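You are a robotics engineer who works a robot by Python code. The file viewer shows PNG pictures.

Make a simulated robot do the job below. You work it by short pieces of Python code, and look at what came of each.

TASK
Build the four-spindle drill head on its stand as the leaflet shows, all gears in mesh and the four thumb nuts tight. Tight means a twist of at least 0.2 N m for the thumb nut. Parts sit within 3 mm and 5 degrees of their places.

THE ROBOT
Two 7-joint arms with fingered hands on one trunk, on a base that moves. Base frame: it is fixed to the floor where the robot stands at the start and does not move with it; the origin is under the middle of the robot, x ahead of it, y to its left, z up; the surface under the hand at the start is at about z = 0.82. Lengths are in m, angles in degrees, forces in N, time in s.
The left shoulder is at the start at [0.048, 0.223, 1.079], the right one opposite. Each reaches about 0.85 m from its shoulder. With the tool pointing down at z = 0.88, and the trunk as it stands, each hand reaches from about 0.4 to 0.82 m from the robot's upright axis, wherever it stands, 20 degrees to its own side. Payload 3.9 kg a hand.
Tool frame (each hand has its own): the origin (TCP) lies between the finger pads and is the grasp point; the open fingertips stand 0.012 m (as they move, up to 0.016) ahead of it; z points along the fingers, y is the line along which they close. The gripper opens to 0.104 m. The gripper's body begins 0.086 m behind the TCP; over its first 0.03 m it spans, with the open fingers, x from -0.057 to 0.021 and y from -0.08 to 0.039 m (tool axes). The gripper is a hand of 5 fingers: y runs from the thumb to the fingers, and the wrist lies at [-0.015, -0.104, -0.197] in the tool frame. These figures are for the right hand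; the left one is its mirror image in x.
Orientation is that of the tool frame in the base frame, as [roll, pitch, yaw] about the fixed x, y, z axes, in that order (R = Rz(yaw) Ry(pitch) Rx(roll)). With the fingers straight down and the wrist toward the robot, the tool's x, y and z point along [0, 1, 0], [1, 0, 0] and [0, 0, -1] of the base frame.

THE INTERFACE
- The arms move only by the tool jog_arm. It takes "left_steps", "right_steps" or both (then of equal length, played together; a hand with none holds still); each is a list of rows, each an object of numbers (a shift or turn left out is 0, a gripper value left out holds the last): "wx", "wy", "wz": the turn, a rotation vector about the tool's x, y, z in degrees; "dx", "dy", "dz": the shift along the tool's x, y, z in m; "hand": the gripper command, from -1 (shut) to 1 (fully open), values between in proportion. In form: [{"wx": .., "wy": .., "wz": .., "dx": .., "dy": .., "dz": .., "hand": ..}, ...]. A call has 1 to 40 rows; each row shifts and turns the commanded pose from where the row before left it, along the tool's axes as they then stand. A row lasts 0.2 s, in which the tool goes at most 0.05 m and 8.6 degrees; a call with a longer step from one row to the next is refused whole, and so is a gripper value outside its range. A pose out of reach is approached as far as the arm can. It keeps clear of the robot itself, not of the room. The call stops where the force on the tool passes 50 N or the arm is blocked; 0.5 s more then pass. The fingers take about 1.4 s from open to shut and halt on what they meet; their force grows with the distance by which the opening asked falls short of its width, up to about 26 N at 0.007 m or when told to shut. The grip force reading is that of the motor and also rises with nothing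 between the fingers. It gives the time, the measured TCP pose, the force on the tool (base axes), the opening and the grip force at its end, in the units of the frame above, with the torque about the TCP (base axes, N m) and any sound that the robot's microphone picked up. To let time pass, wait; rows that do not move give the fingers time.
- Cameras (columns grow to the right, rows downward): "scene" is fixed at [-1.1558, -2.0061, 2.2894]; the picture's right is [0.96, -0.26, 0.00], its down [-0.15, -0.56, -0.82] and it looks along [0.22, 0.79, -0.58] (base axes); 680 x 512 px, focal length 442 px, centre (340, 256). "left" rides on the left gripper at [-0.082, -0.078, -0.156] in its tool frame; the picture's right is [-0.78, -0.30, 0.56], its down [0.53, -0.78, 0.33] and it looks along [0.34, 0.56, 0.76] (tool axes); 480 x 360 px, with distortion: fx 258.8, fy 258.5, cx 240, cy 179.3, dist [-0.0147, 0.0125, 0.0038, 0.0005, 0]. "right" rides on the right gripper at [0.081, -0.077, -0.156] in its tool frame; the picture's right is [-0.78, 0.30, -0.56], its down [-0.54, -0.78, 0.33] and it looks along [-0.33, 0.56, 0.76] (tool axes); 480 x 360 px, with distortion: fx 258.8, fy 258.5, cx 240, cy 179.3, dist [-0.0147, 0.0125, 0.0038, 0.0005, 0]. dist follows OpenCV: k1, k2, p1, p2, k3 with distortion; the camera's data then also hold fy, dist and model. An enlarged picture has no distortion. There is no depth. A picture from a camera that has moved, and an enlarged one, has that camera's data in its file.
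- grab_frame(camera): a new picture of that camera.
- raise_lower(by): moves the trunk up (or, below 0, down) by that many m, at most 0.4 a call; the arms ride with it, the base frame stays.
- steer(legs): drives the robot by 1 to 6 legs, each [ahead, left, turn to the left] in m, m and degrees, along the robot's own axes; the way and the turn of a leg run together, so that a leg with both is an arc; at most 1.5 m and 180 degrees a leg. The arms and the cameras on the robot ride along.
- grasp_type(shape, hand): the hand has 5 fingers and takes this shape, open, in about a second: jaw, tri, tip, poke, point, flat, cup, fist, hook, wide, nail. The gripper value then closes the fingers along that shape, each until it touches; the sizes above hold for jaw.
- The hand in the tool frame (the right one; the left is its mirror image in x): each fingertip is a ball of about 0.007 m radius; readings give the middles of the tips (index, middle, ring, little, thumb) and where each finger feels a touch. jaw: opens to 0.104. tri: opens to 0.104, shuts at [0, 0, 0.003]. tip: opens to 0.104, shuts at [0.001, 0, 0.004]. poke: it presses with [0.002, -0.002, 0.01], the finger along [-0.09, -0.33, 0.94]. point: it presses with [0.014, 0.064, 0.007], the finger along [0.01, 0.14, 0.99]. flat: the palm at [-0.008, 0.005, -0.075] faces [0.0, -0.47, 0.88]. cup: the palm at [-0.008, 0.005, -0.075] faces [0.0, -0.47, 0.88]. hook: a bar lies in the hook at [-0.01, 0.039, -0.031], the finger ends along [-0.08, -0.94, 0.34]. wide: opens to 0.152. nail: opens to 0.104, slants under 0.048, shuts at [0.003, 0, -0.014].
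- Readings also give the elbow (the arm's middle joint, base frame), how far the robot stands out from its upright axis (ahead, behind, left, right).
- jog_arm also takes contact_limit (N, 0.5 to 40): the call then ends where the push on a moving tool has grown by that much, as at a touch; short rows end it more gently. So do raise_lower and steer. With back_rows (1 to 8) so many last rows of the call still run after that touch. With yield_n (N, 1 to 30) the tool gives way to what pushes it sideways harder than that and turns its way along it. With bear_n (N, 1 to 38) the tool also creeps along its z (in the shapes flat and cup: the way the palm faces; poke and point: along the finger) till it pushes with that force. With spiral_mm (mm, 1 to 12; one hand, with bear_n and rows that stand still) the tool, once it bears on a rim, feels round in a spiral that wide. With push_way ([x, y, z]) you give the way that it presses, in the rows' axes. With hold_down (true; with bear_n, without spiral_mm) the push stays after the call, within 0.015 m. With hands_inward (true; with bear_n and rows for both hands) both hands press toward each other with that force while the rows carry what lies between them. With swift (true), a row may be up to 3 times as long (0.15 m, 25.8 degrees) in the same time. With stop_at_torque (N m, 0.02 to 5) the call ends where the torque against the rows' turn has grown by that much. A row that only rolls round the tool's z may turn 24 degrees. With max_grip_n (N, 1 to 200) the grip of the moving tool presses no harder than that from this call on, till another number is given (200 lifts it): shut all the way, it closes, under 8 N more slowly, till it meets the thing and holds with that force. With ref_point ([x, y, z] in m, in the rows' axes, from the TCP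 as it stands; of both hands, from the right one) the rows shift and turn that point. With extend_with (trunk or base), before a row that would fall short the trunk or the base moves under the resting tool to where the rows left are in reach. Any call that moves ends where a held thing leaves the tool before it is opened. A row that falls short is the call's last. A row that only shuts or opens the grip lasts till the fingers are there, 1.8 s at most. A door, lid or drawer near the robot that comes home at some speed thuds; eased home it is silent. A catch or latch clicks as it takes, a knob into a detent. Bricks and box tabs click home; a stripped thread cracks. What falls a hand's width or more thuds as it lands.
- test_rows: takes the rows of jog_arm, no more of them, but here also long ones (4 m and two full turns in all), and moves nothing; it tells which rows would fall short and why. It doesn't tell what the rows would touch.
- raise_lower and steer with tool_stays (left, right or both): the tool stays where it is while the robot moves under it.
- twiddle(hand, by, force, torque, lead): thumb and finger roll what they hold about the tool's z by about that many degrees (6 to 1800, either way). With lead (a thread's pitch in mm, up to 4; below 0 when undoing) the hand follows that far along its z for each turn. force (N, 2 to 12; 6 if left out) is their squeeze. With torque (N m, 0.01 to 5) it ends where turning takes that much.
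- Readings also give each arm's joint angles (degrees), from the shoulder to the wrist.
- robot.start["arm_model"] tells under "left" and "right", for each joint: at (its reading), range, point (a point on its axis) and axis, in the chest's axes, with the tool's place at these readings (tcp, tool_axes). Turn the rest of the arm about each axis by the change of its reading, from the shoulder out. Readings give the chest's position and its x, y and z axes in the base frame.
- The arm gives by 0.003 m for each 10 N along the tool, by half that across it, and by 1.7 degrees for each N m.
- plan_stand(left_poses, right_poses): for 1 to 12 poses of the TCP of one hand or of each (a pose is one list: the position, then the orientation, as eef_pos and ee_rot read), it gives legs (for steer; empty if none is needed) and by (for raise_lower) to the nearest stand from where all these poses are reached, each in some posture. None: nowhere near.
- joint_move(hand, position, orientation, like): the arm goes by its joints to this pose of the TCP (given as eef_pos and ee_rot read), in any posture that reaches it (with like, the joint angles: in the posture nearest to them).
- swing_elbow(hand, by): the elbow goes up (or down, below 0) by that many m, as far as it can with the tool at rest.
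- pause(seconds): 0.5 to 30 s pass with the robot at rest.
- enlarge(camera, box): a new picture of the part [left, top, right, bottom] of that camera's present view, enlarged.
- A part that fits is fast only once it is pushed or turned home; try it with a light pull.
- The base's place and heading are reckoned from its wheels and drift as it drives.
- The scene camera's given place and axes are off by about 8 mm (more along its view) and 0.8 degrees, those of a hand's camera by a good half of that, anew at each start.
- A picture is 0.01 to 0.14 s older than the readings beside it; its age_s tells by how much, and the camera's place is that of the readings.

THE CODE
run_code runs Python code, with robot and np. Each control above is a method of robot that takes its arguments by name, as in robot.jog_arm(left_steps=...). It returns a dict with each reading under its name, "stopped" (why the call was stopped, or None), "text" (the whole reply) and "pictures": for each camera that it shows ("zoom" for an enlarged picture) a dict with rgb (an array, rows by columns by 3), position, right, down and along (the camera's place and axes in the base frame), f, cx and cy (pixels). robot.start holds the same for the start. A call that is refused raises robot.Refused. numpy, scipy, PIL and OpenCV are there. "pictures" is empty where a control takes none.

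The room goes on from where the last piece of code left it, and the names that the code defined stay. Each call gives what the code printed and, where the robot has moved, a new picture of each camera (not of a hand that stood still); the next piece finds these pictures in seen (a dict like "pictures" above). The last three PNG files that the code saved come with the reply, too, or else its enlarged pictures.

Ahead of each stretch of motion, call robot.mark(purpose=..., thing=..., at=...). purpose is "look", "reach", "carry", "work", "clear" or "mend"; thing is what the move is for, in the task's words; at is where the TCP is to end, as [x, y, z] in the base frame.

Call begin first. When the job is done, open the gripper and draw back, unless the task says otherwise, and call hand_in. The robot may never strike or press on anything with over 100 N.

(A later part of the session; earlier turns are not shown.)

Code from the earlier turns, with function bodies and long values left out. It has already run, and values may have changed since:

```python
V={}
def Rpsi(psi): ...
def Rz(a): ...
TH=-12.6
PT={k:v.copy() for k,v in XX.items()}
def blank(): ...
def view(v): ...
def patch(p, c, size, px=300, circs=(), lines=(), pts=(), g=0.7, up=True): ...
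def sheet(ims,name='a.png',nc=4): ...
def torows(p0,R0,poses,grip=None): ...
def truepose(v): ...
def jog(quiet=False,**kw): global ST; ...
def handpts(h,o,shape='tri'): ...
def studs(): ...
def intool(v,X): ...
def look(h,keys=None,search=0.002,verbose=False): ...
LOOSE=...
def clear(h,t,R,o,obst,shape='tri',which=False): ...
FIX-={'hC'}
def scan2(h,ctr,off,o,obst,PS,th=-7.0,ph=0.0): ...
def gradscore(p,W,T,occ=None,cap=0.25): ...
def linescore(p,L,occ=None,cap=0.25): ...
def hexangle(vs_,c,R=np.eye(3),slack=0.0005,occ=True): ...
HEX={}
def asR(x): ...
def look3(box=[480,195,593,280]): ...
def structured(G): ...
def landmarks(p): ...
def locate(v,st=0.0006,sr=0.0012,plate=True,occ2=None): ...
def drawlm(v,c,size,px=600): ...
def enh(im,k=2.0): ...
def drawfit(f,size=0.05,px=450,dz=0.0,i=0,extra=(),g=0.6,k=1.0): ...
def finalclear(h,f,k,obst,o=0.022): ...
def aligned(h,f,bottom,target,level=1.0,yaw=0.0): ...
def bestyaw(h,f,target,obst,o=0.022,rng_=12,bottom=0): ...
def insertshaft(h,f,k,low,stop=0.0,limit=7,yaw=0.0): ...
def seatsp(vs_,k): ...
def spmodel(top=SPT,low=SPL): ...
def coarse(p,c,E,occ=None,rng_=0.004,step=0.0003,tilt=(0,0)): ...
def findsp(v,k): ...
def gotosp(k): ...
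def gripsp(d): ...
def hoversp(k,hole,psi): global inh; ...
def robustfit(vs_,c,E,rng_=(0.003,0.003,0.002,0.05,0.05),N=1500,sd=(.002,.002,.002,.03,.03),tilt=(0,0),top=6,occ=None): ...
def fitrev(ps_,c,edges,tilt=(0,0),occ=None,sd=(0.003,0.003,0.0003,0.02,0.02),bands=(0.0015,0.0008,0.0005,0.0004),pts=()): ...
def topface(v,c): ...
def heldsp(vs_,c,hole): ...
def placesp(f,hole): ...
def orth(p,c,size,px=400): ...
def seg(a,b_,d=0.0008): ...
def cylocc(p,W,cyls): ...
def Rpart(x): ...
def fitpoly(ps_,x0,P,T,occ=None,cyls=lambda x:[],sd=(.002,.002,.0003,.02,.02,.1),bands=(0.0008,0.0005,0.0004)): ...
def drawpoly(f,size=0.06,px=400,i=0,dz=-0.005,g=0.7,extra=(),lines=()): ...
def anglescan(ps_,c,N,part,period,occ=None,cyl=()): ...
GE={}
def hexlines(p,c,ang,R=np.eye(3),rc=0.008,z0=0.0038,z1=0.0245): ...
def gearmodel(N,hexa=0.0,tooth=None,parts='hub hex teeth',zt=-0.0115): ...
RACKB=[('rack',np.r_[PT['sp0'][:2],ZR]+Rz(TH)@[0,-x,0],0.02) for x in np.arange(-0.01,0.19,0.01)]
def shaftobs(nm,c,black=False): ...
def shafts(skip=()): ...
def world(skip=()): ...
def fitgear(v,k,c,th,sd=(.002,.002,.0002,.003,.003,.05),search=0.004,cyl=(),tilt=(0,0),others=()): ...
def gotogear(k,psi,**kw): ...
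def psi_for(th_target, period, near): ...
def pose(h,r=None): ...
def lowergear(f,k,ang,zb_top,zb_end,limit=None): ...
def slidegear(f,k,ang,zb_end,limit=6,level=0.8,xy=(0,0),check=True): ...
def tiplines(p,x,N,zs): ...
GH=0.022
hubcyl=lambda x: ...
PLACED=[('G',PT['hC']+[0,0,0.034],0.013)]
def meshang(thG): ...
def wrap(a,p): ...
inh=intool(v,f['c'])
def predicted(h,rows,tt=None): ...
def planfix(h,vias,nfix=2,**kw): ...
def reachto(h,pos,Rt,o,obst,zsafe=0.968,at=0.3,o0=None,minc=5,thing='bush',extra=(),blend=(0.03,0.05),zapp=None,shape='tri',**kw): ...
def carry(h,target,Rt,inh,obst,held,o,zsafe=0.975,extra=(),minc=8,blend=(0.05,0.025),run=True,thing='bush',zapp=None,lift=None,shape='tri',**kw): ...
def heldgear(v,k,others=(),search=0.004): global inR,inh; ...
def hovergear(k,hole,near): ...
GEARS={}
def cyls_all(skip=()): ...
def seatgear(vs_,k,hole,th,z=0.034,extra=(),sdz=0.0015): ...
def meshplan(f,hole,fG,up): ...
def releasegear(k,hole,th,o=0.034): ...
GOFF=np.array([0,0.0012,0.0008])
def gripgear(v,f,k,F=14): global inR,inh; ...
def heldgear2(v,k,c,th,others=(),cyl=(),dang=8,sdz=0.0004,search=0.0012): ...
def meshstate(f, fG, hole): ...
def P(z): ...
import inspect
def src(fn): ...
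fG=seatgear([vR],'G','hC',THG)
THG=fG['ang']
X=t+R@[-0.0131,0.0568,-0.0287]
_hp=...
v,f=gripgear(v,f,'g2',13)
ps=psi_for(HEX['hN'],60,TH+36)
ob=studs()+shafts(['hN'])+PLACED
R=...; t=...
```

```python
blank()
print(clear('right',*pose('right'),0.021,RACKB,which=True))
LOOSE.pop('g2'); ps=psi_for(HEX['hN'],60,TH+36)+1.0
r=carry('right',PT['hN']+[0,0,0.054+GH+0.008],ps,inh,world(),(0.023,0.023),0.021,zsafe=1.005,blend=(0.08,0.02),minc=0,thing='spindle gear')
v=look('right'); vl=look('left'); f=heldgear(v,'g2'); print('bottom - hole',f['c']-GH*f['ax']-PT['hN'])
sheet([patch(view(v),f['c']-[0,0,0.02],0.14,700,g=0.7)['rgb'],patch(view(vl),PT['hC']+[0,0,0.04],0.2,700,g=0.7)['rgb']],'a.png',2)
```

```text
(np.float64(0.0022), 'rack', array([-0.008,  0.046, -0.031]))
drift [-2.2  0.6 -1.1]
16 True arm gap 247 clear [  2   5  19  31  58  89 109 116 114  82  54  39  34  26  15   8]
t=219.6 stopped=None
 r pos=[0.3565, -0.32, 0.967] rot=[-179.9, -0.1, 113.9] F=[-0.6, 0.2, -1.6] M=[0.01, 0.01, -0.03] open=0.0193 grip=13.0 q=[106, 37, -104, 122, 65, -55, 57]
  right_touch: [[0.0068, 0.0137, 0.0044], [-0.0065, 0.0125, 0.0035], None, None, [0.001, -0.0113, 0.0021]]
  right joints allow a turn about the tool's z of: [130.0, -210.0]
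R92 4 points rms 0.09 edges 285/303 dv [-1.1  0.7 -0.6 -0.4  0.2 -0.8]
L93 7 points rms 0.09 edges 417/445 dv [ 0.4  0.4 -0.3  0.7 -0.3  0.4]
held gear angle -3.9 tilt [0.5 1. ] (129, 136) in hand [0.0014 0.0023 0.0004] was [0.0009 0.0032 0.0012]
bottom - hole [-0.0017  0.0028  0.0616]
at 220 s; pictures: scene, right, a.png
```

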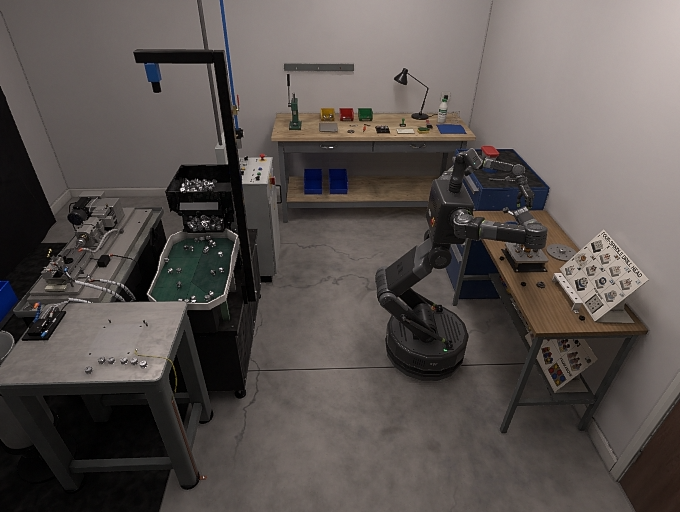

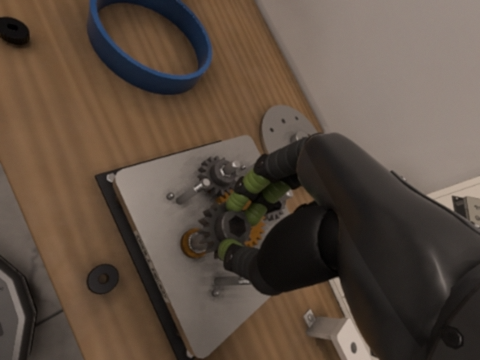

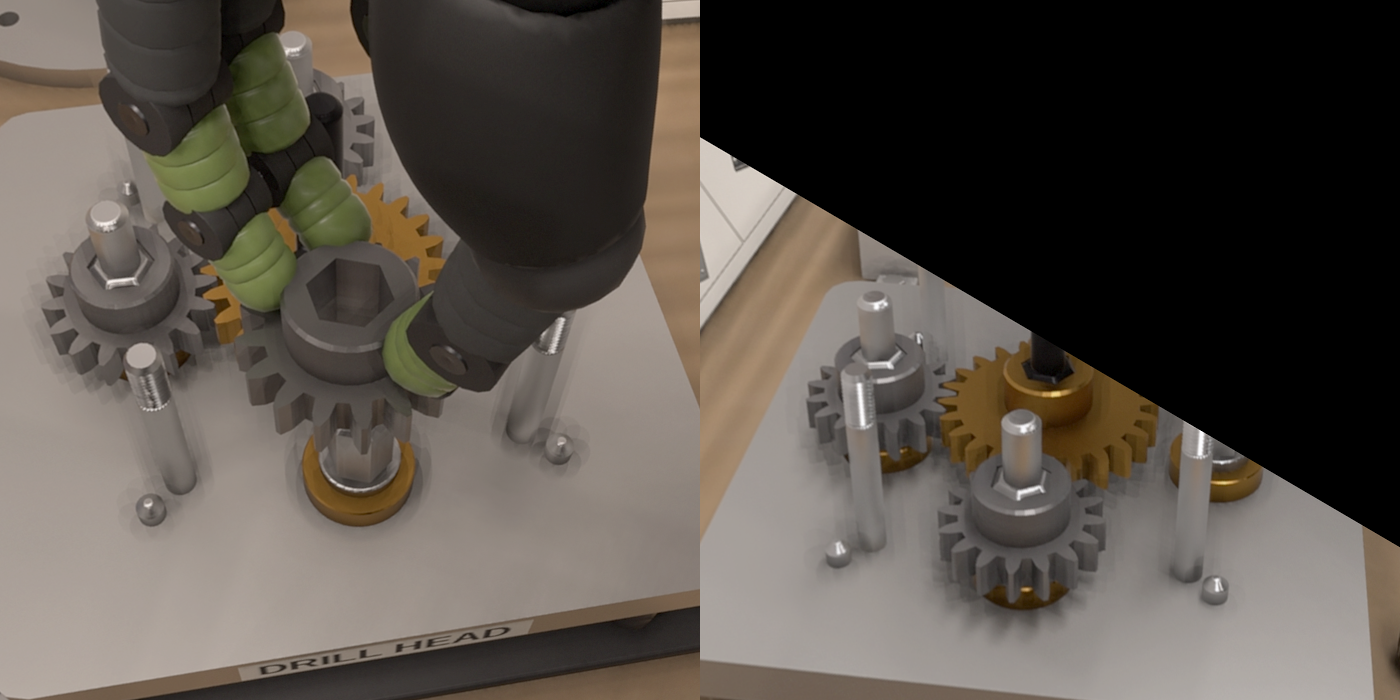

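```python
blank()
fast,slow,ang=meshplan(f,'hN',fG,0.001)
robot.mark(purpose='carry',thing='spindle gear',at=list(map(float,PT['hN']+[0,0,0.035])))
print(len(fast))
r=jog(right_steps=fast,contact_limit=6)
v=look('right'); t,R=truepose(v)
f=heldgear2(v,'g2',t+R@intool('R92',f['c']),f['ang']+1,cyl=cyls_all(['hN']),dang=4)
print('bottom',(f['c']-GH*f['ax']-PT['hN']))
sheet([patch(view(v),f['c']-[0,0,0.01],0.1,700,g=0.7)['rgb']],'a.png',1)
```

```text
hex -5.0 mesh turn 3.2
clear [17 12  8  8  7  6  6  7  7  6  5  5] open (np.float64(0.0045), 'hC', array([-0.025,  0.023, -0.044]))
4
t=221.4 stopped=None
 r pos=[0.3581, -0.3244, 0.9442] rot=[179.5, 0.7, 114.1] F=[-0.4, 0.1, -1.2] M=[0.0, -0.02, -0.03] open=0.0193 grip=12.9 q=[103, 37, -106, 123, 59, -54, 59]
  right_touch: [[0.0072, 0.0138, 0.0039], [-0.0066, 0.0129, 0.004], None, None, [0.002, -0.0118, 0.0028]]
  right joints allow a turn about the tool's z of: [120.0, -210.0]
R94 4 points rms 0.07 edges 268/296 dv [-0.5  0.7  0.3  0.   0.1 -0.2]
held gear angle -3.8 tilt [-0.1  0.2] (174, 201) in hand [0.0015 0.0023 0.0003] [np.float64(-3.8), np.float64(-3.8), np.float64(-3.8), np.float64(-3.8)]
bottom [-0.0011 -0.0015  0.0378]
at 221 s; pictures: scene, right, a.png
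```

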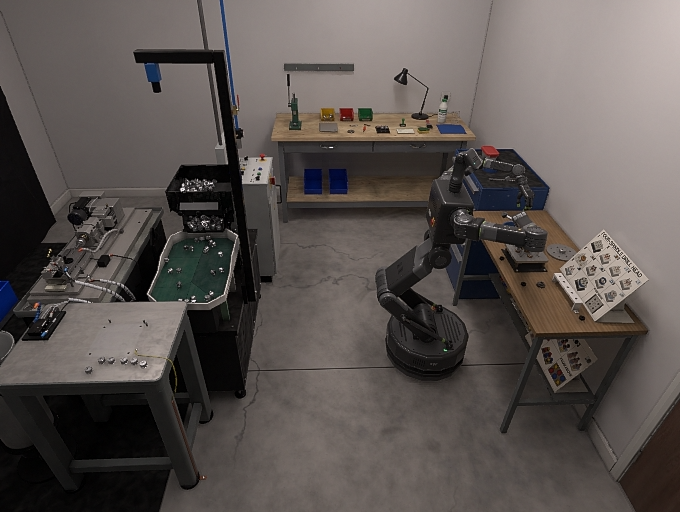

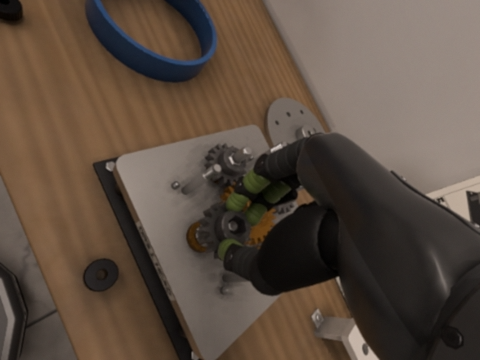

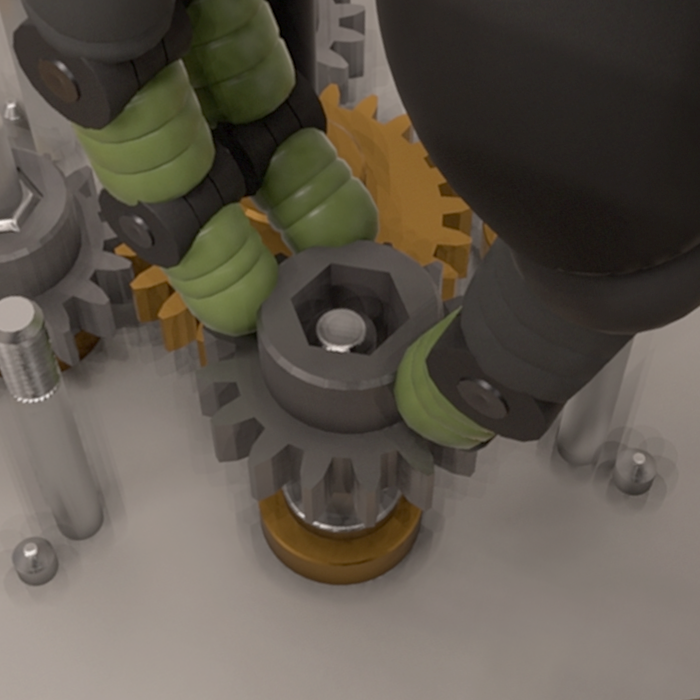

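```python
blank()
def tohex(f,hole,fG,zend=0.0238):
    hx=f['ang']+wrap(HEX[hole]-f['ang'],60); turn=wrap(meshang(fG['ang'])-hx,22.5); entry=hx+np.clip(turn*0.5,-1.5,1.5)
    def P(z,a): return aligned('right',f,-GH,PT[hole]+[0,0,z],yaw=a-f['ang'],level=0.8)
    zs=[(0.0365,entry),(0.034,entry),(0.030,entry),(0.027,(entry+hx+turn)/2),(zend,hx+turn)]
    print('hex %.1f turn %.1f'%(hx,turn))
    return torows(*pose('right'),[P(z,a) for z,a in zs])
inh=intool(v,f['c'])
rows=tohex(f,'hN',fG)
r=jog(right_steps=rows,contact_limit=5)
v=look('right'); t,R=truepose(v)
f=heldgear2(v,'g2',t+R@inh,f['ang']+2,cyl=cyls_all(['hN']),dang=4)
print('bottom',(f['c']-GH*f['ax']-PT['hN']))
print(meshstate(f,fG,'hN'))
sheet([patch(view(v),f['c']-[0,0,0.01],0.1,700,g=0.7)['rgb']],'a.png',1)
```

```text
hex -5.0 turn 3.2
t=222.8 stopped=None
 r pos=[0.3596, -0.3214, 0.9315] rot=[179.5, 1.1, 116.0] F=[0.5, 0.0, -1.2] M=[-0.01, 0.01, 0.06] open=0.0193 grip=13.3 q=[101, 37, -107, 122, 57, -53, 57]
  right_touch: [[0.0075, 0.014, 0.0041], [-0.0065, 0.013, 0.0047], None, None, [0.0007, -0.0114, 0.0027]]
  right joints allow a turn about the tool's z of: [120.0, -210.0]
R95 4 points rms 0.12 edges 271/288 dv [-0.2  0.1 -0.6  0.5  0.3 -1.2]
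held gear angle -1.9 tilt [-0.4  0. ] (153, 180) in hand [0.0016 0.0022 0.0002] [np.float64(-1.9), np.float64(-1.9), np.float64(-1.9), np.float64(-1.9)]
bottom [-0.0001  0.0003  0.0246]
(np.float64(0.2609004460121014), np.float64(0.050143909267205765))
at 223 s; pictures: scene, right, a.png
```

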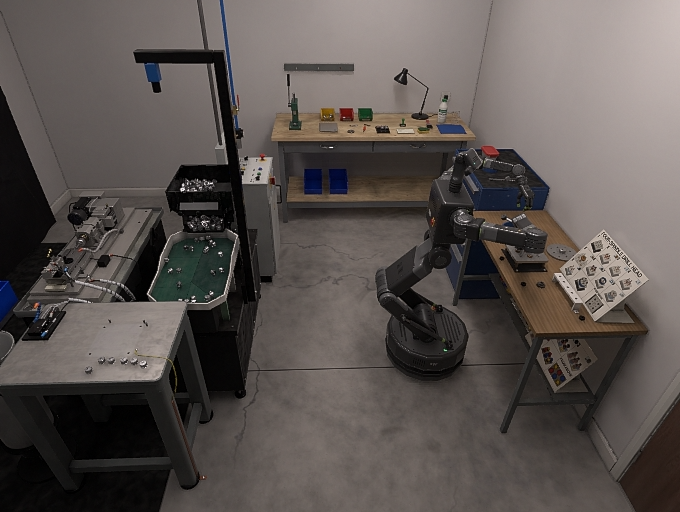

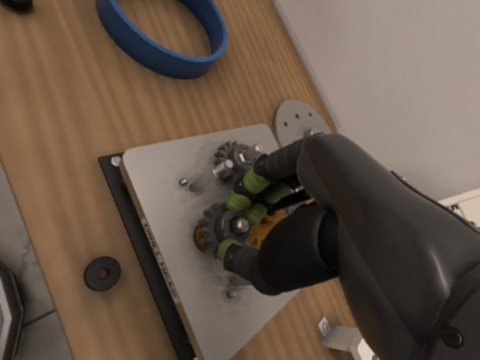

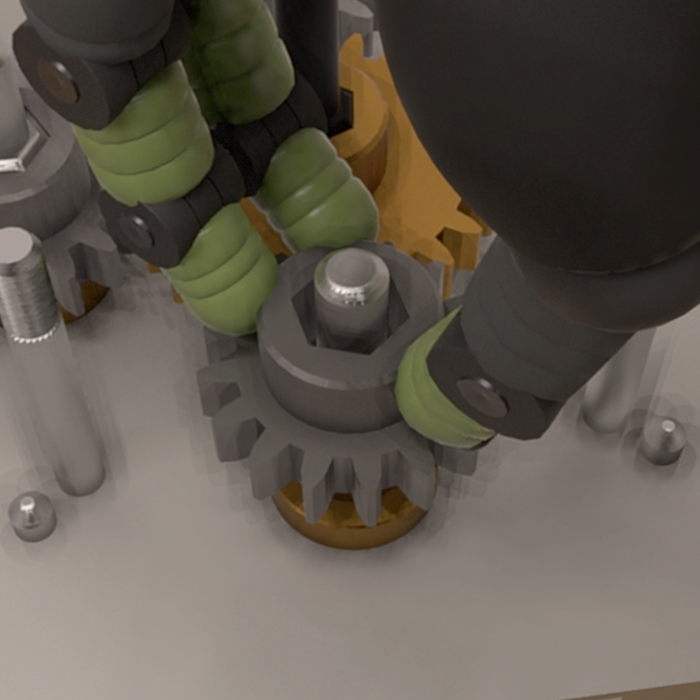

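```python
blank()
def down(h,dzs,yaw=0.0,shift=(0,0)):
    t,R=pose(h); Rn=Rz(yaw)@R
    return torows(t,R,[(t+[shift[0],shift[1],-z],Rn) for z in dzs])
r=jog(right_steps=down('right',[0.002,0.005,0.008,0.011]),contact_limit=5)
v=look('right'); t,R=truepose(v)
f=heldgear2(v,'g2',t+R@inh,f['ang'],cyl=cyls_all(['hN']),dang=3)
print('bottom',(f['c']-GH*f['ax']-PT['hN']))
print(clear('right',t,R,0.031,studs()+shafts(['hN'])+PLACED,which=True))
sheet([patch(view(v),f['c']-[0,0,0.01],0.1,700,g=0.7)['rgb']],'a.png',1)
```

```text
t=223.9 stopped=None
 r pos=[0.3587, -0.3212, 0.9204] rot=[179.6, 1.1, 115.9] F=[-1.2, 0.1, -0.8] M=[-0.02, -0.01, 0.04] open=0.0208 grip=13.2 q=[100, 37, -107, 122, 55, -52, 58]
  right_touch: [[0.0071, 0.014, 0.0038], [-0.0048, 0.0128, 0.0041], None, None, [0.0009, -0.011, 0.0034]]
  right joints allow a turn about the tool's z of: [130.0, -210.0]
R96 4 points rms 0.09 edges 267/283 dv [-0.1  1.1  0.  -0.3 -0.4 -1. ]
held gear angle -1.2 tilt [-0.4 -0.6] (140, 165) in hand [0.002  0.0021 0.0001] [np.float64(-1.3), np.float64(-1.2), np.float64(-1.3), np.float64(-1.1)]
bottom [0.0003 0.0005 0.0137]
(np.float64(0.0042), 'hC', array([-0.025,  0.023, -0.044]))
at 224 s; pictures: scene, right, a.png
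```

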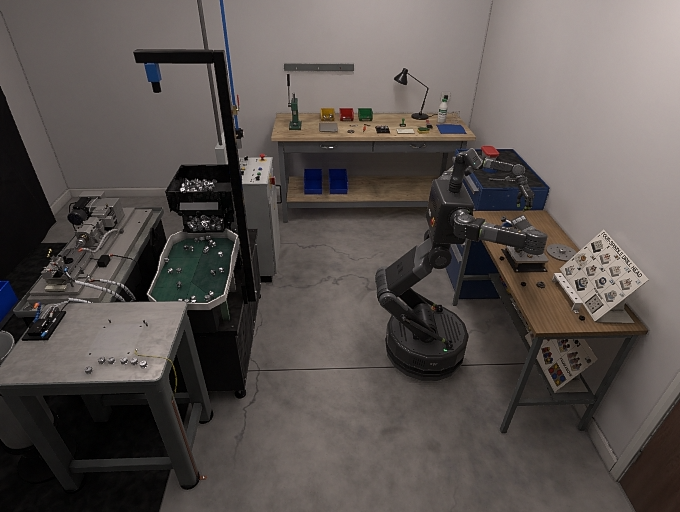

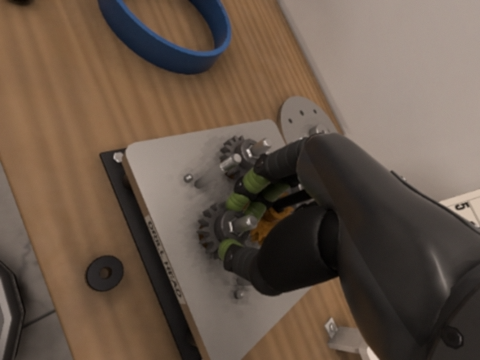

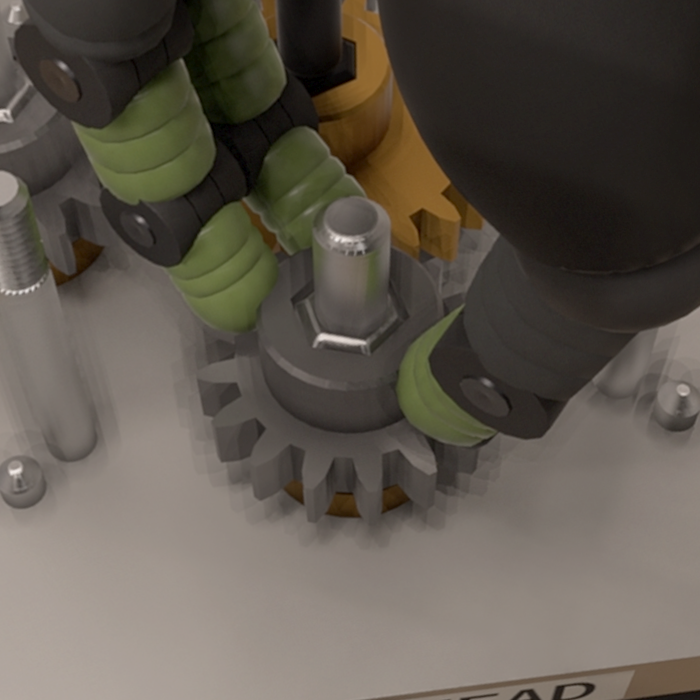

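```python
blank()
fs=releasegear('g2','hN',f['ang'],o=0.032)
vR=[k for k in V if k.startswith('R')][-1]
# last gear: options
hx=HEX['hR']; print('mesh turn',wrap(meshang(THG)-hx,22.5))
ob=studs()+shafts(['hR'])+PLACED
for rel in range(-70,75,5):
    R=Rpsi(TH+rel); t=PT['hR']+[0,0,0.013+GH]-R@GOFF
    print(rel,clear('right',t,R,0.021,ob,which=True),clear('right',t,R,0.032,ob,which=True)[0])
for rel in range(-40,60,8):
    R=Rpsi(TH+rel); t=PT['g0']-R@GOFF
    print('pick',rel,clear('right',t,R,0.042,world(['g0']),which=True),'place rel',np.round(wrap(rel+HEX['hR']-GE['g0']['th'],60)+np.array([-60,0,60]),1))
```

```text
t=225.5 stopped=None
 r pos=[0.3587, -0.3215, 0.9204] rot=[179.6, 1.1, 115.9] F=[0.5, 0.0, 0.5] M=[0.03, -0.01, -0.03] open=0.0330 grip=0.1 q=[100, 37, -107, 122, 55, -52, 58]
  left_mean force: [0.04, -0.08, -0.04]
  right_mean force: [-0.21, -0.09, -0.46]
  right joints allow a turn about the tool's z of: [130.0, -210.0]
R97 4 points rms 0.08 edges 260/281 dv [-0.1  1.1 -0.  -0.3 -0.5 -0.8]
L98 7 points rms 0.09 edges 410/443 dv [ 0.4  0.4 -0.3  0.8 -0.4  0.3]
g2 on hN hub top - plate [-0.1  0.3 35. ] angle -0.7 [ 0.  -0.4] (155, 182)
mesh turn -7.321130525420529
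-70 (np.float64(0.0009), 'hC', array([ 0.001, -0.035, -0.044])) -0.0004
-65 (np.float64(0.0036), 'hC', array([ 0.001, -0.035, -0.044])) 0.0027
-60 (np.float64(0.0066), 'hC', array([ 0.001, -0.035, -0.044])) 0.006
-55 (np.float64(0.0096), 'hC', array([ 0.001, -0.035, -0.044])) 0.0093
-50 (np.float64(0.0128), 'hC', array([ 0.001, -0.035, -0.044])) 0.012
-45 (np.float64(0.0114), 'sNR', array([ 0.   , -0.033, -0.027])) 0.0114
-40 (np.float64(0.0085), 'sNR', array([ 0.   , -0.033, -0.027])) 0.0081
-35 (np.float64(0.0056), 'sNR', array([ 0.   , -0.033, -0.027])) 0.0049
-30 (np.float64(0.0028), 'sNR', array([ 0.   , -0.033, -0.027])) 0.0018
-25 (np.float64(0.0002), 'sNR', array([ 0.   , -0.033, -0.027])) -0.0013
-20 (np.float64(-0.0021), 'sNR', array([ 0.   , -0.033, -0.027])) -0.0041
-15 (np.float64(-0.0039), 'sNR', array([ 0.   , -0.033, -0.027])) -0.0064
-10 (np.float64(-0.005), 'sNR', array([ 0.   , -0.033, -0.027])) -0.0078
-5 (np.float64(-0.005), 'sNR', array([ 0.   , -0.033, -0.027])) -0.0078
0 (np.float64(-0.0041), 'sNR', array([ 0.   , -0.033, -0.027])) -0.0066
5 (np.float64(-0.0023), 'sNR', array([ 0.   , -0.033, -0.027])) -0.0043
10 (np.float64(-0.0047), 'sFR', array([-0.008,  0.04 , -0.025])) -0.0058
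15 (np.float64(-0.0073), 'sFR', array([-0.008,  0.04 , -0.025])) -0.0084
20 (np.float64(-0.0082), 'sFR', array([-0.008,  0.04 , -0.025])) -0.0084
25 (np.float64(-0.0071), 'sFR', array([-0.008,  0.04 , -0.025])) -0.0079
30 (np.float64(-0.0043), 'sFR', array([-0.008,  0.04 , -0.025])) -0.0046
35 (np.float64(-0.0011), 'sFR', array([-0.008,  0.04 , -0.025])) -0.0011
40 (np.float64(0.0023), 'sFR', array([-0.008,  0.037, -0.022])) 0.0021
45 (np.float64(0.0053), 'sFR', array([-0.009,  0.033, -0.024])) 0.005
50 (np.float64(0.007), 'sFR', array([-0.025,  0.022, -0.038])) 0.007
55 (np.float64(0.0056), 'hC', array([ 0.009,  0.036, -0.042])) 0.0053
60 (np.float64(0.003), 'hC', array([ 0.009,  0.037, -0.036])) 0.0024
65 (np.float64(0.0006), 'hC', array([ 0.009,  0.037, -0.036])) -0.0003
70 (np.float64(-0.0011), 'hC', array([ 0.009,  0.037, -0.036])) -0.0023
pick -40 (np.float64(0.0281), 'rack', array([ 0.009,  0.04 , -0.036])) place rel [-73.8 -13.8  46.2]
pick -32 (np.float64(0.0257), 'rack', array([ 0.009,  0.04 , -0.036])) place rel [-65.8  -5.8  54.2]
pick -24 (np.float64(0.0234), 'rack', array([-0.008,  0.049, -0.031])) place rel [-57.8   2.2  62.2]
pick -16 (np.float64(0.0199), 'rack', array([-0.008,  0.049, -0.031])) place rel [-49.8  10.2  70.2]
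pick -8 (np.float64(0.0174), 'rack', array([-0.008,  0.049, -0.031])) place rel [-41.8  18.2  78.2]
pick 0 (np.float64(0.016), 'rack', array([-0.008,  0.049, -0.031])) place rel [-33.8  26.2  86.2]
pick 8 (np.float64(0.0151), 'rack', array([-0.008,  0.049, -0.031])) place rel [-85.8 -25.8  34.2]
pick 16 (np.float64(0.0155), 'rack', array([-0.008,  0.049, -0.031])) place rel [-77.8 -17.8  42.2]
pick 24 (np.float64(0.0169), 'rack', array([-0.008,  0.049, -0.031])) place rel [-69.8  -9.8  50.2]
pick 32 (np.float64(0.0188), 'rack', array([-0.008,  0.049, -0.031])) place rel [-61.8  -1.8  58.2]
pick 40 (np.float64(0.0223), 'rack', array([-0.008,  0.049, -0.031])) place rel [-53.8   6.2  66.2]
pick 48 (np.float64(0.0271), 'rack', array([-0.008,  0.049, -0.031])) place rel [-45.8  14.2  74.2]
pick 56 (np.float64(0.0253), 'rack', array([-0.04 ,  0.014, -0.046])) place rel [-37.8  22.2  82.2]
at 225 s; pictures: scene, right, a.png
```

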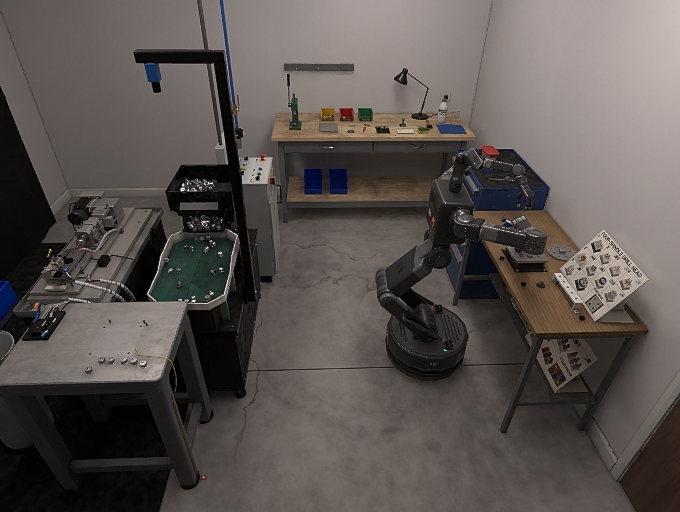

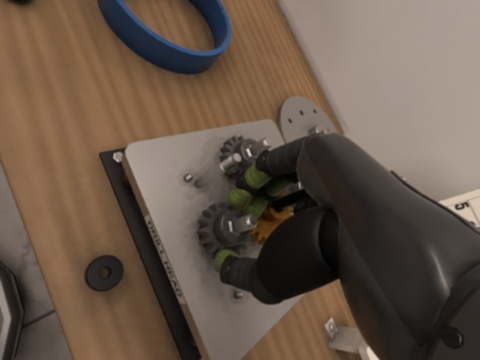

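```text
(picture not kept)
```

```python
blank()
v,f,d=gotogear('g0',TH-14.4)
sheet([patch(view(v),f['c'],0.10,600,g=0.7)['rgb']],'a.png',1)
```

```text
drift [ 0.5  0.1 -1.4]
13 True arm gap 245 clear [ 3  7 10 20 24 27 38 69 71 46 30 20 19]
t=229.3 stopped=None
 r pos=[0.3603, -0.5543, 0.8456] rot=[-180.0, -0.1, 62.8] F=[-0.7, -0.2, 0.6] M=[0.0, 0.0, -0.01] open=0.0423 grip=0.1 q=[93, 56, -114, 115, 39, -63, 90]
  right joints allow a turn about the tool's z of: [110.0, -40.0]
R99 0 points rms 0.00 edges 16/16 dv [ 0.1  0.7  0.2  0.3 -0.2  0.3]
g0 [ 0.3621 -0.5544  0.8411] angle 99.2 (203, 222) in tool [-0.0004  0.0009  0.0025]
at 229 s; pictures: scene, right, a.png
```

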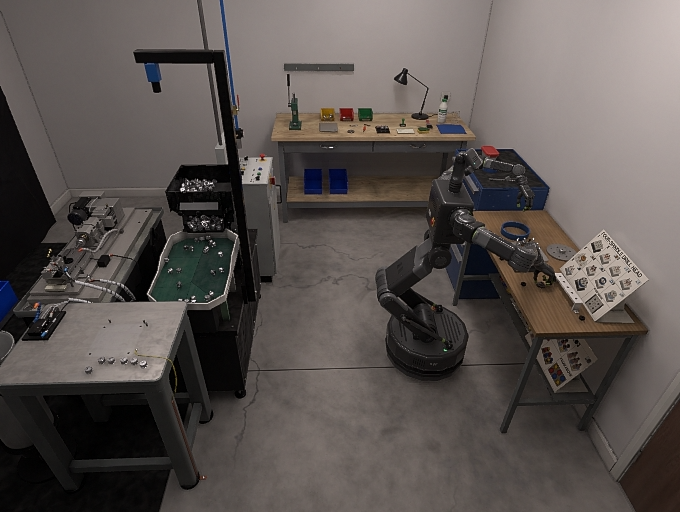

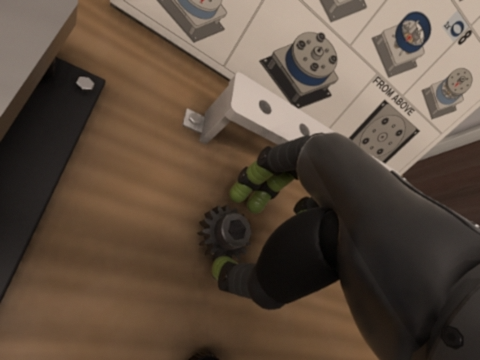

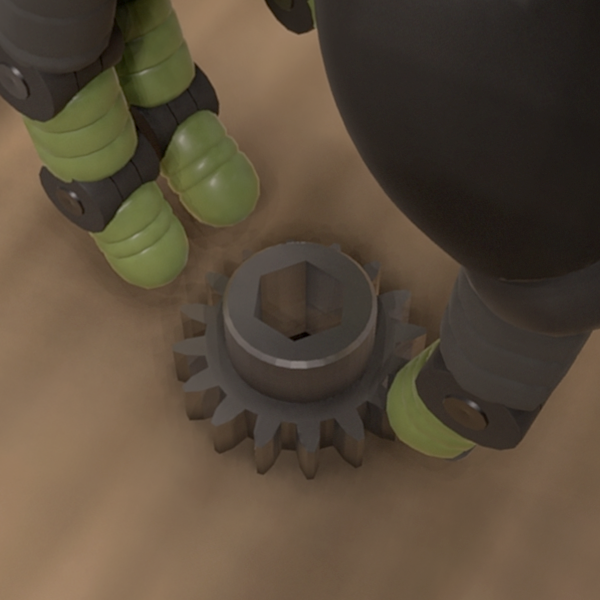

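```python
blank()
robot.mark(purpose='reach',thing='spindle gear',at=list(map(float,f['c'])))
v,f=gripgear(v,f,'g0',13)
v,vl,f=hovergear('g0','hR',-48)
print('bottom',(f['c']-GH*f['ax']-PT['hR']))
sheet([patch(view(v),PT['hC']+[0,-0.02,0.04],0.2,900,g=0.7)['rgb']],'a.png',1)
```

```text
move [-0.0004 -0.0003  0.0025]
t=231.7 stopped=None
 r pos=[0.3588, -0.5558, 0.8432] rot=[-180.0, -0.1, 62.8] F=[-0.8, 0.1, -0.1] M=[-0.01, -0.05, 0.0] open=0.0200 grip=9.6 q=[93, 56, -114, 115, 39, -62, 90]
  right_touch: [[0.0063, 0.012, 0.0039], [-0.006, 0.0125, 0.0037], None, None, [-0.0004, -0.0128, 0.0028]]
  right joints allow a turn about the tool's z of: [110.0, -40.0]
[[ 0.0084  0.016   0.004 ]
 [-0.0085  0.0158  0.0039]
 [ 0.0003 -0.0171  0.0034]]
R100 0 points rms 0.00 edges 16/16 dv [-0.1 -0.5 -0.2 -0.2  0.1 -0. ]
held [ 0.3611 -0.5547  0.8415] angle 98.2 [-0.4 -0.1] (161, 176) in hand [-0.0002  0.0005  0.0014]
yaw -47.216722566667116
drift [-1.  -0.3  1.3]
12 True arm gap 179 clear [22 23 34 52 69 95 87 58 45 24 15  8]
t=235.2 stopped=None
 r pos=[0.3962, -0.3789, 0.9677] rot=[-179.8, -0.4, 30.5] F=[0.1, 0.0, -1.0] M=[0.03, -0.01, 0.0] open=0.0186 grip=13.0 q=[108, 18, -106, 106, 72, -98, 130]
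  right_touch: [[0.0068, 0.0109, 0.0039], [-0.0066, 0.0106, 0.0038], None, None, [-0.0001, -0.0123, 0.0031]]
  right joints allow a turn about the tool's z of: [60.0, -270.0]
R101 3 points rms 0.05 edges 522/563 dv [-0.4 -0.  -0.   0.5  0.1  0.4]
L102 7 points rms 0.10 edges 381/395 dv [-0.1  0.1  0.7 -0.5 -0.2  1.3]
held gear angle 66.6 tilt [ 0.9 -0.4] (119, 135) in hand [0.0002 0.0005 0.001 ] was [-0.0002  0.0005  0.0014]
bottom - hole [0.0001 0.0007 0.0615]
bottom [0.0001 0.0007 0.0615]
at 235 s; pictures: scene, right, a.png
```

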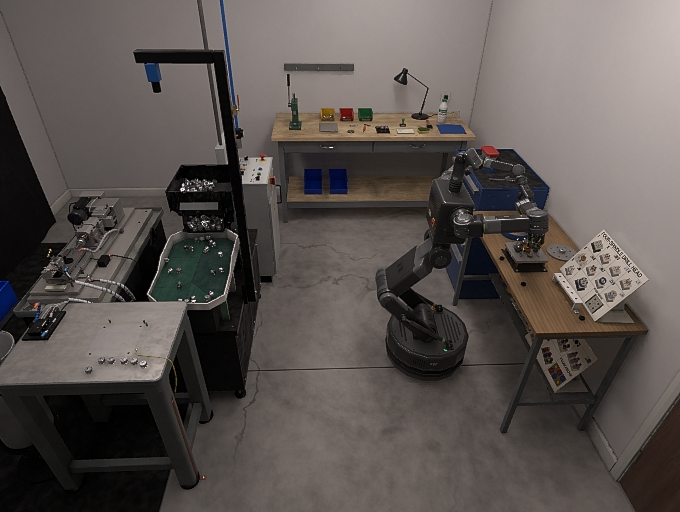

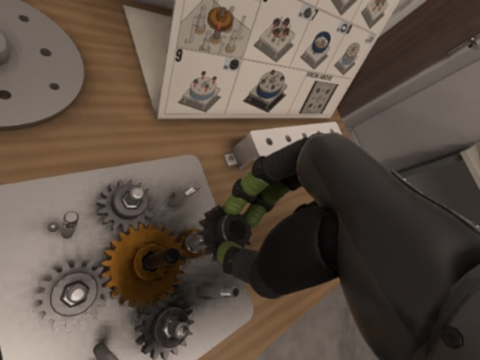

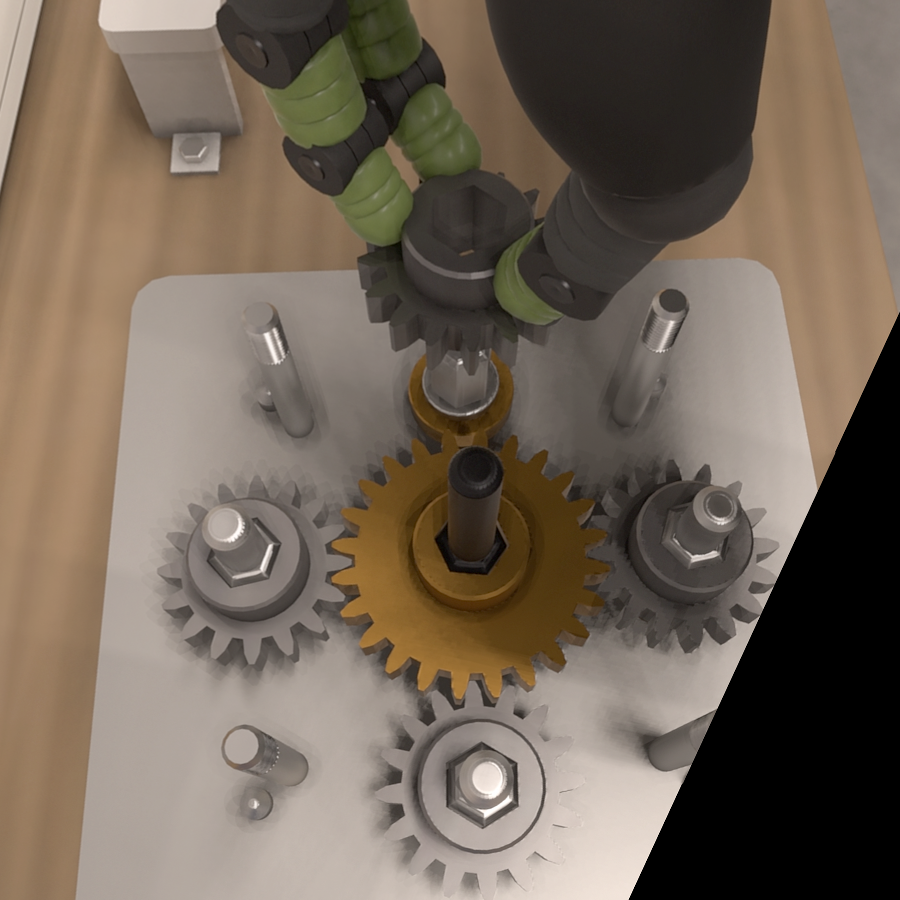

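```python
blank()
fG=seatgear([v],'G','hC',THG); THG=fG['ang']
for hole,k in GEARS.items():
    q=seatgear([v,vl] if hole!='hN' else [v,'R97'],k,hole,GE[k]['th']); print('   mesh',np.round(meshstate(q,fG,hole),4))
print(hexangle([v],PT['hR']+[0,0,0.010])[:2])
vtop=v
inh=intool(v,f['c'])
fast,slow,ang=meshplan(f,'hR',fG,0.001)
robot.mark(purpose='carry',thing='spindle gear',at=list(map(float,PT['hR']+[0,0,0.035])))
r=jog(right_steps=fast,contact_limit=6)
v=look('right'); t,R=truepose(v)
f=heldgear2(v,'g0',t+R@inh,f['ang'],cyl=cyls_all(['hR']),dang=4)
print('bottom',(f['c']-GH*f['ax']-PT['hR']))
sheet([patch(view(v),f['c']-[0,0,0.01],0.1,700,g=0.7)['rgb']],'a.png',1)
```

```text
G on hC hub top - plate [ 0.5  0.3 35.5] angle 40.1 [ 0.3 -0.1] (282, 305)
g3 on hL hub top - plate [ 0.7  0.7 33.9] angle 135.5 [-0.4  0. ] (337, 447)
   mesh [2.6483 0.0503]
g1 on hF hub top - plate [ 0.5  0.6 34. ] angle 179.1 [-0.2  0.1] (323, 402)
   mesh [0.5307 0.0499]
g2 on hN hub top - plate [ 0.6  0.  34. ] angle -0.7 [-0.2 -0.4] (315, 418)
   mesh [0.2212 0.0497]
(np.float64(6.976011604906902), np.float64(1.2513352094640682))
hex 65.5 mesh turn 0.2
clear [23 20 18 17 16 15 15 14 14 13 13 13] open (np.float64(0.013), 'sNR', array([ 0.   , -0.035, -0.021]))
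t=236.8 stopped=None
 r pos=[0.3969, -0.3808, 0.9443] rot=[179.7, 0.4, 29.1] F=[0.7, 0.1, -0.8] M=[0.0, -0.02, -0.01] open=0.0186 grip=13.3 q=[105, 17, -108, 105, 70, -98, 132]
  right_touch: [[0.007, 0.0106, 0.0039], [-0.0069, 0.0113, 0.0038], None, None, [0.0002, -0.0121, 0.0032]]
  right joints allow a turn about the tool's z of: [60.0, -270.0]
R103 2 points rms 0.04 edges 436/470 dv [ 0.3 -0.2 -0.4  0.3  0.6  1.2]
held gear angle 65.3 tilt [0.2 0. ] (165, 180) in hand [0.0003 0.0004 0.0007] [np.float64(65.3), np.float64(65.3), np.float64(65.3), np.float64(65.3)]
bottom [-0.     -0.0003  0.039 ]
at 237 s; pictures: scene, right, a.png
```

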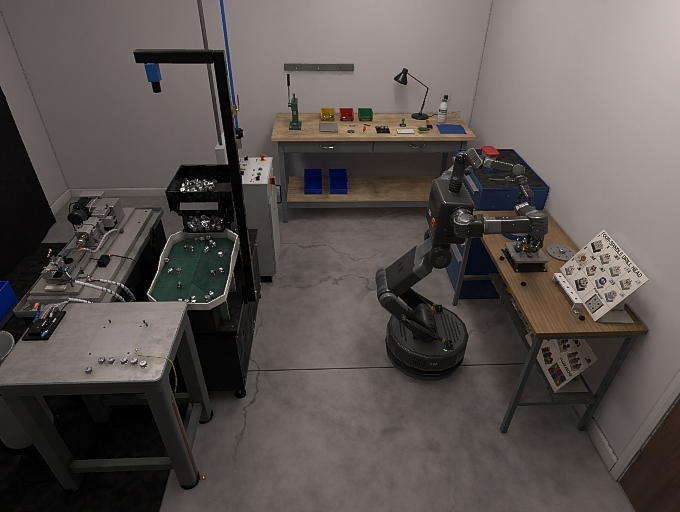

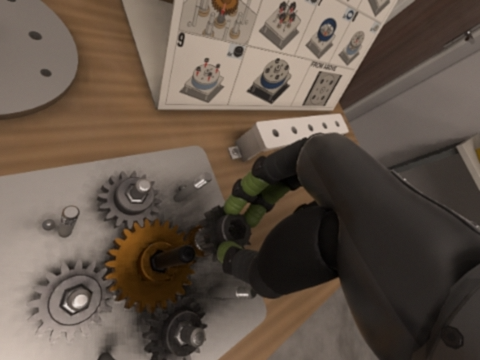

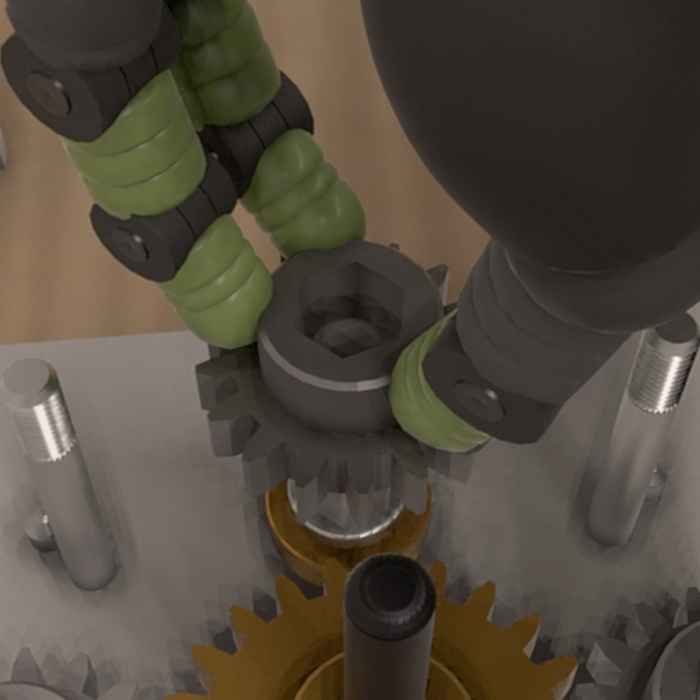

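```python
blank()
inh=intool(v,f['c']); HEX['hR']=6.3
rows=tohex(f,'hR',fG)
r=jog(right_steps=rows,contact_limit=5)
v=look('right'); t,R=truepose(v)
f=heldgear2(v,'g0',t+R@inh,f['ang'],cyl=cyls_all(['hR']),dang=4)
print('bottom',(f['c']-GH*f['ax']-PT['hR']))
fG=seatgear([v],'G','hC',THG,extra=[(f['c']-[0,0,0.012],0.023,0.01)],sdz=0.0002)
print(meshstate(f,fG,'hR'))
sheet([patch(view(v),f['c']-[0,0,0.015],0.1,700,g=0.7)['rgb']],'a.png',1)
```

```text
hex 66.3 turn -0.6
t=238.1 stopped=None
 r pos=[0.3968, -0.3804, 0.9298] rot=[179.4, 0.2, 29.9] F=[-0.2, 0.3, -1.6] M=[0.0, 0.01, -0.02] open=0.0186 grip=13.1 q=[104, 17, -109, 105, 68, -97, 132]
  right_touch: [[0.0065, 0.0112, 0.004], [-0.007, 0.0112, 0.0038], None, None, [-0.0001, -0.0123, 0.0028]]
  right joints allow a turn about the tool's z of: [60.0, -270.0]
R104 2 points rms 0.05 edges 405/430 dv [-0.1  0.7 -0.4  0.1 -0.1 -0.4]
held gear angle 66.0 tilt [ 0.3 -0.7] (112, 139) in hand [0.0002 0.0004 0.0008] [np.float64(66.0), np.float64(66.0), np.float64(66.0), np.float64(66.0)]
bottom [-0.0001 -0.0003  0.0228]
G on hC hub top - plate [ 0.4  0.1 34.3] angle 40.0 [0.1 0.1] (253, 292)
(np.float64(1.64033656698615), np.float64(0.05054895994273189))
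at 238 s; pictures: scene, right, a.png
```

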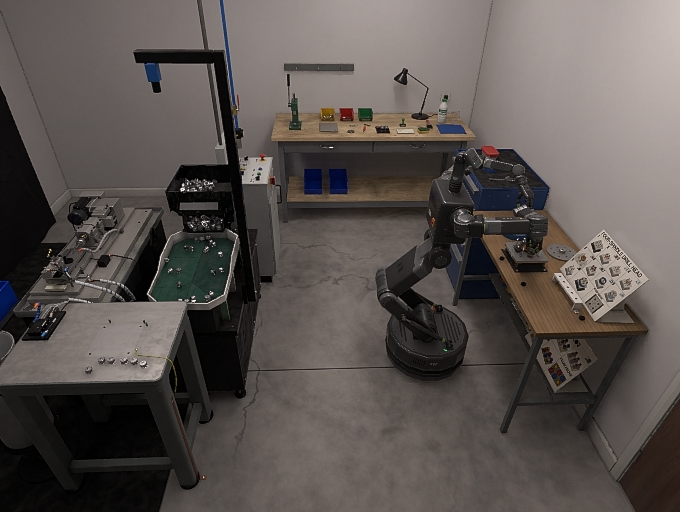

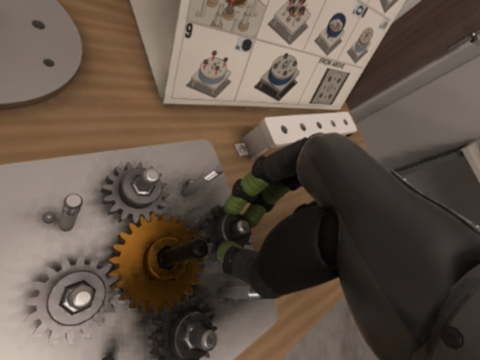

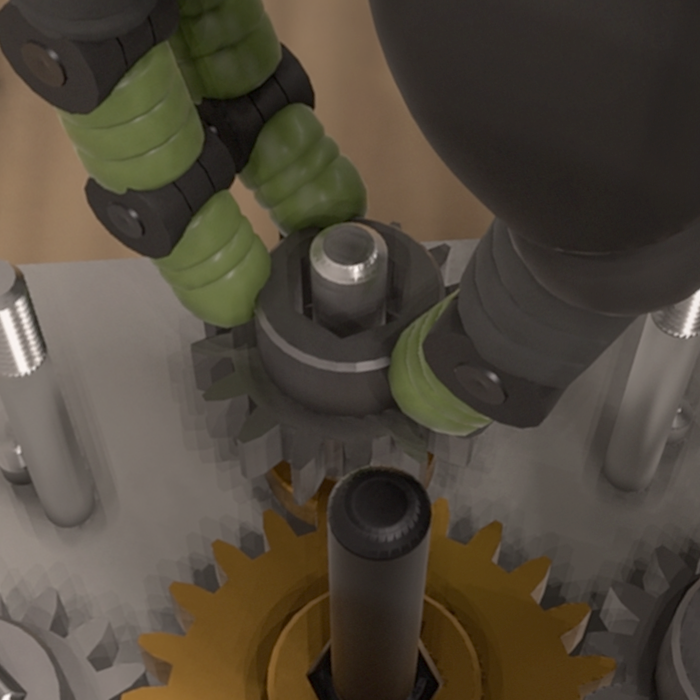

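```python
blank()
r=jog(right_steps=down('right',[0.0,0.0015,0.004,0.007,0.0098],yaw=-1.3),contact_limit=5)
v=look('right'); t,R=truepose(v)
f=heldgear2(v,'g0',t+R@inh,f['ang']-1,cyl=cyls_all(['hR']),dang=3)
print('bottom',(f['c']-GH*f['ax']-PT['hR']))
sheet([patch(view(v),f['c']-[0,0,0.015],0.1,700,g=0.7)['rgb']],'a.png',1)
```

```text
t=239.7 stopped=None
 r pos=[0.3963, -0.3806, 0.9204] rot=[179.4, 0.4, 28.6] F=[0.0, 0.4, -2.4] M=[0.02, -0.01, 0.03] open=0.0180 grip=13.0 q=[102, 17, -110, 104, 68, -98, 134]
  right_touch: [[0.0073, 0.0114, 0.0039], [-0.0068, 0.011, 0.0035], None, None, [-0.0001, -0.0125, 0.003]]
  right joints allow a turn about the tool's z of: [60.0, -100.0]
R105 2 points rms 0.15 edges 292/389 dv [ 0.1 -0.4 -0.8 -1.1  1.7 -1.3]
held gear angle 64.8 tilt [-0.4 -0.2] (113, 139) in hand [ 0.0005 -0.0001  0.0006] [np.float64(64.8), np.float64(64.8), np.float64(64.8), np.float64(64.8)]
bottom [-0.0002  0.0006  0.0143]
at 240 s; pictures: scene, right, a.png
```

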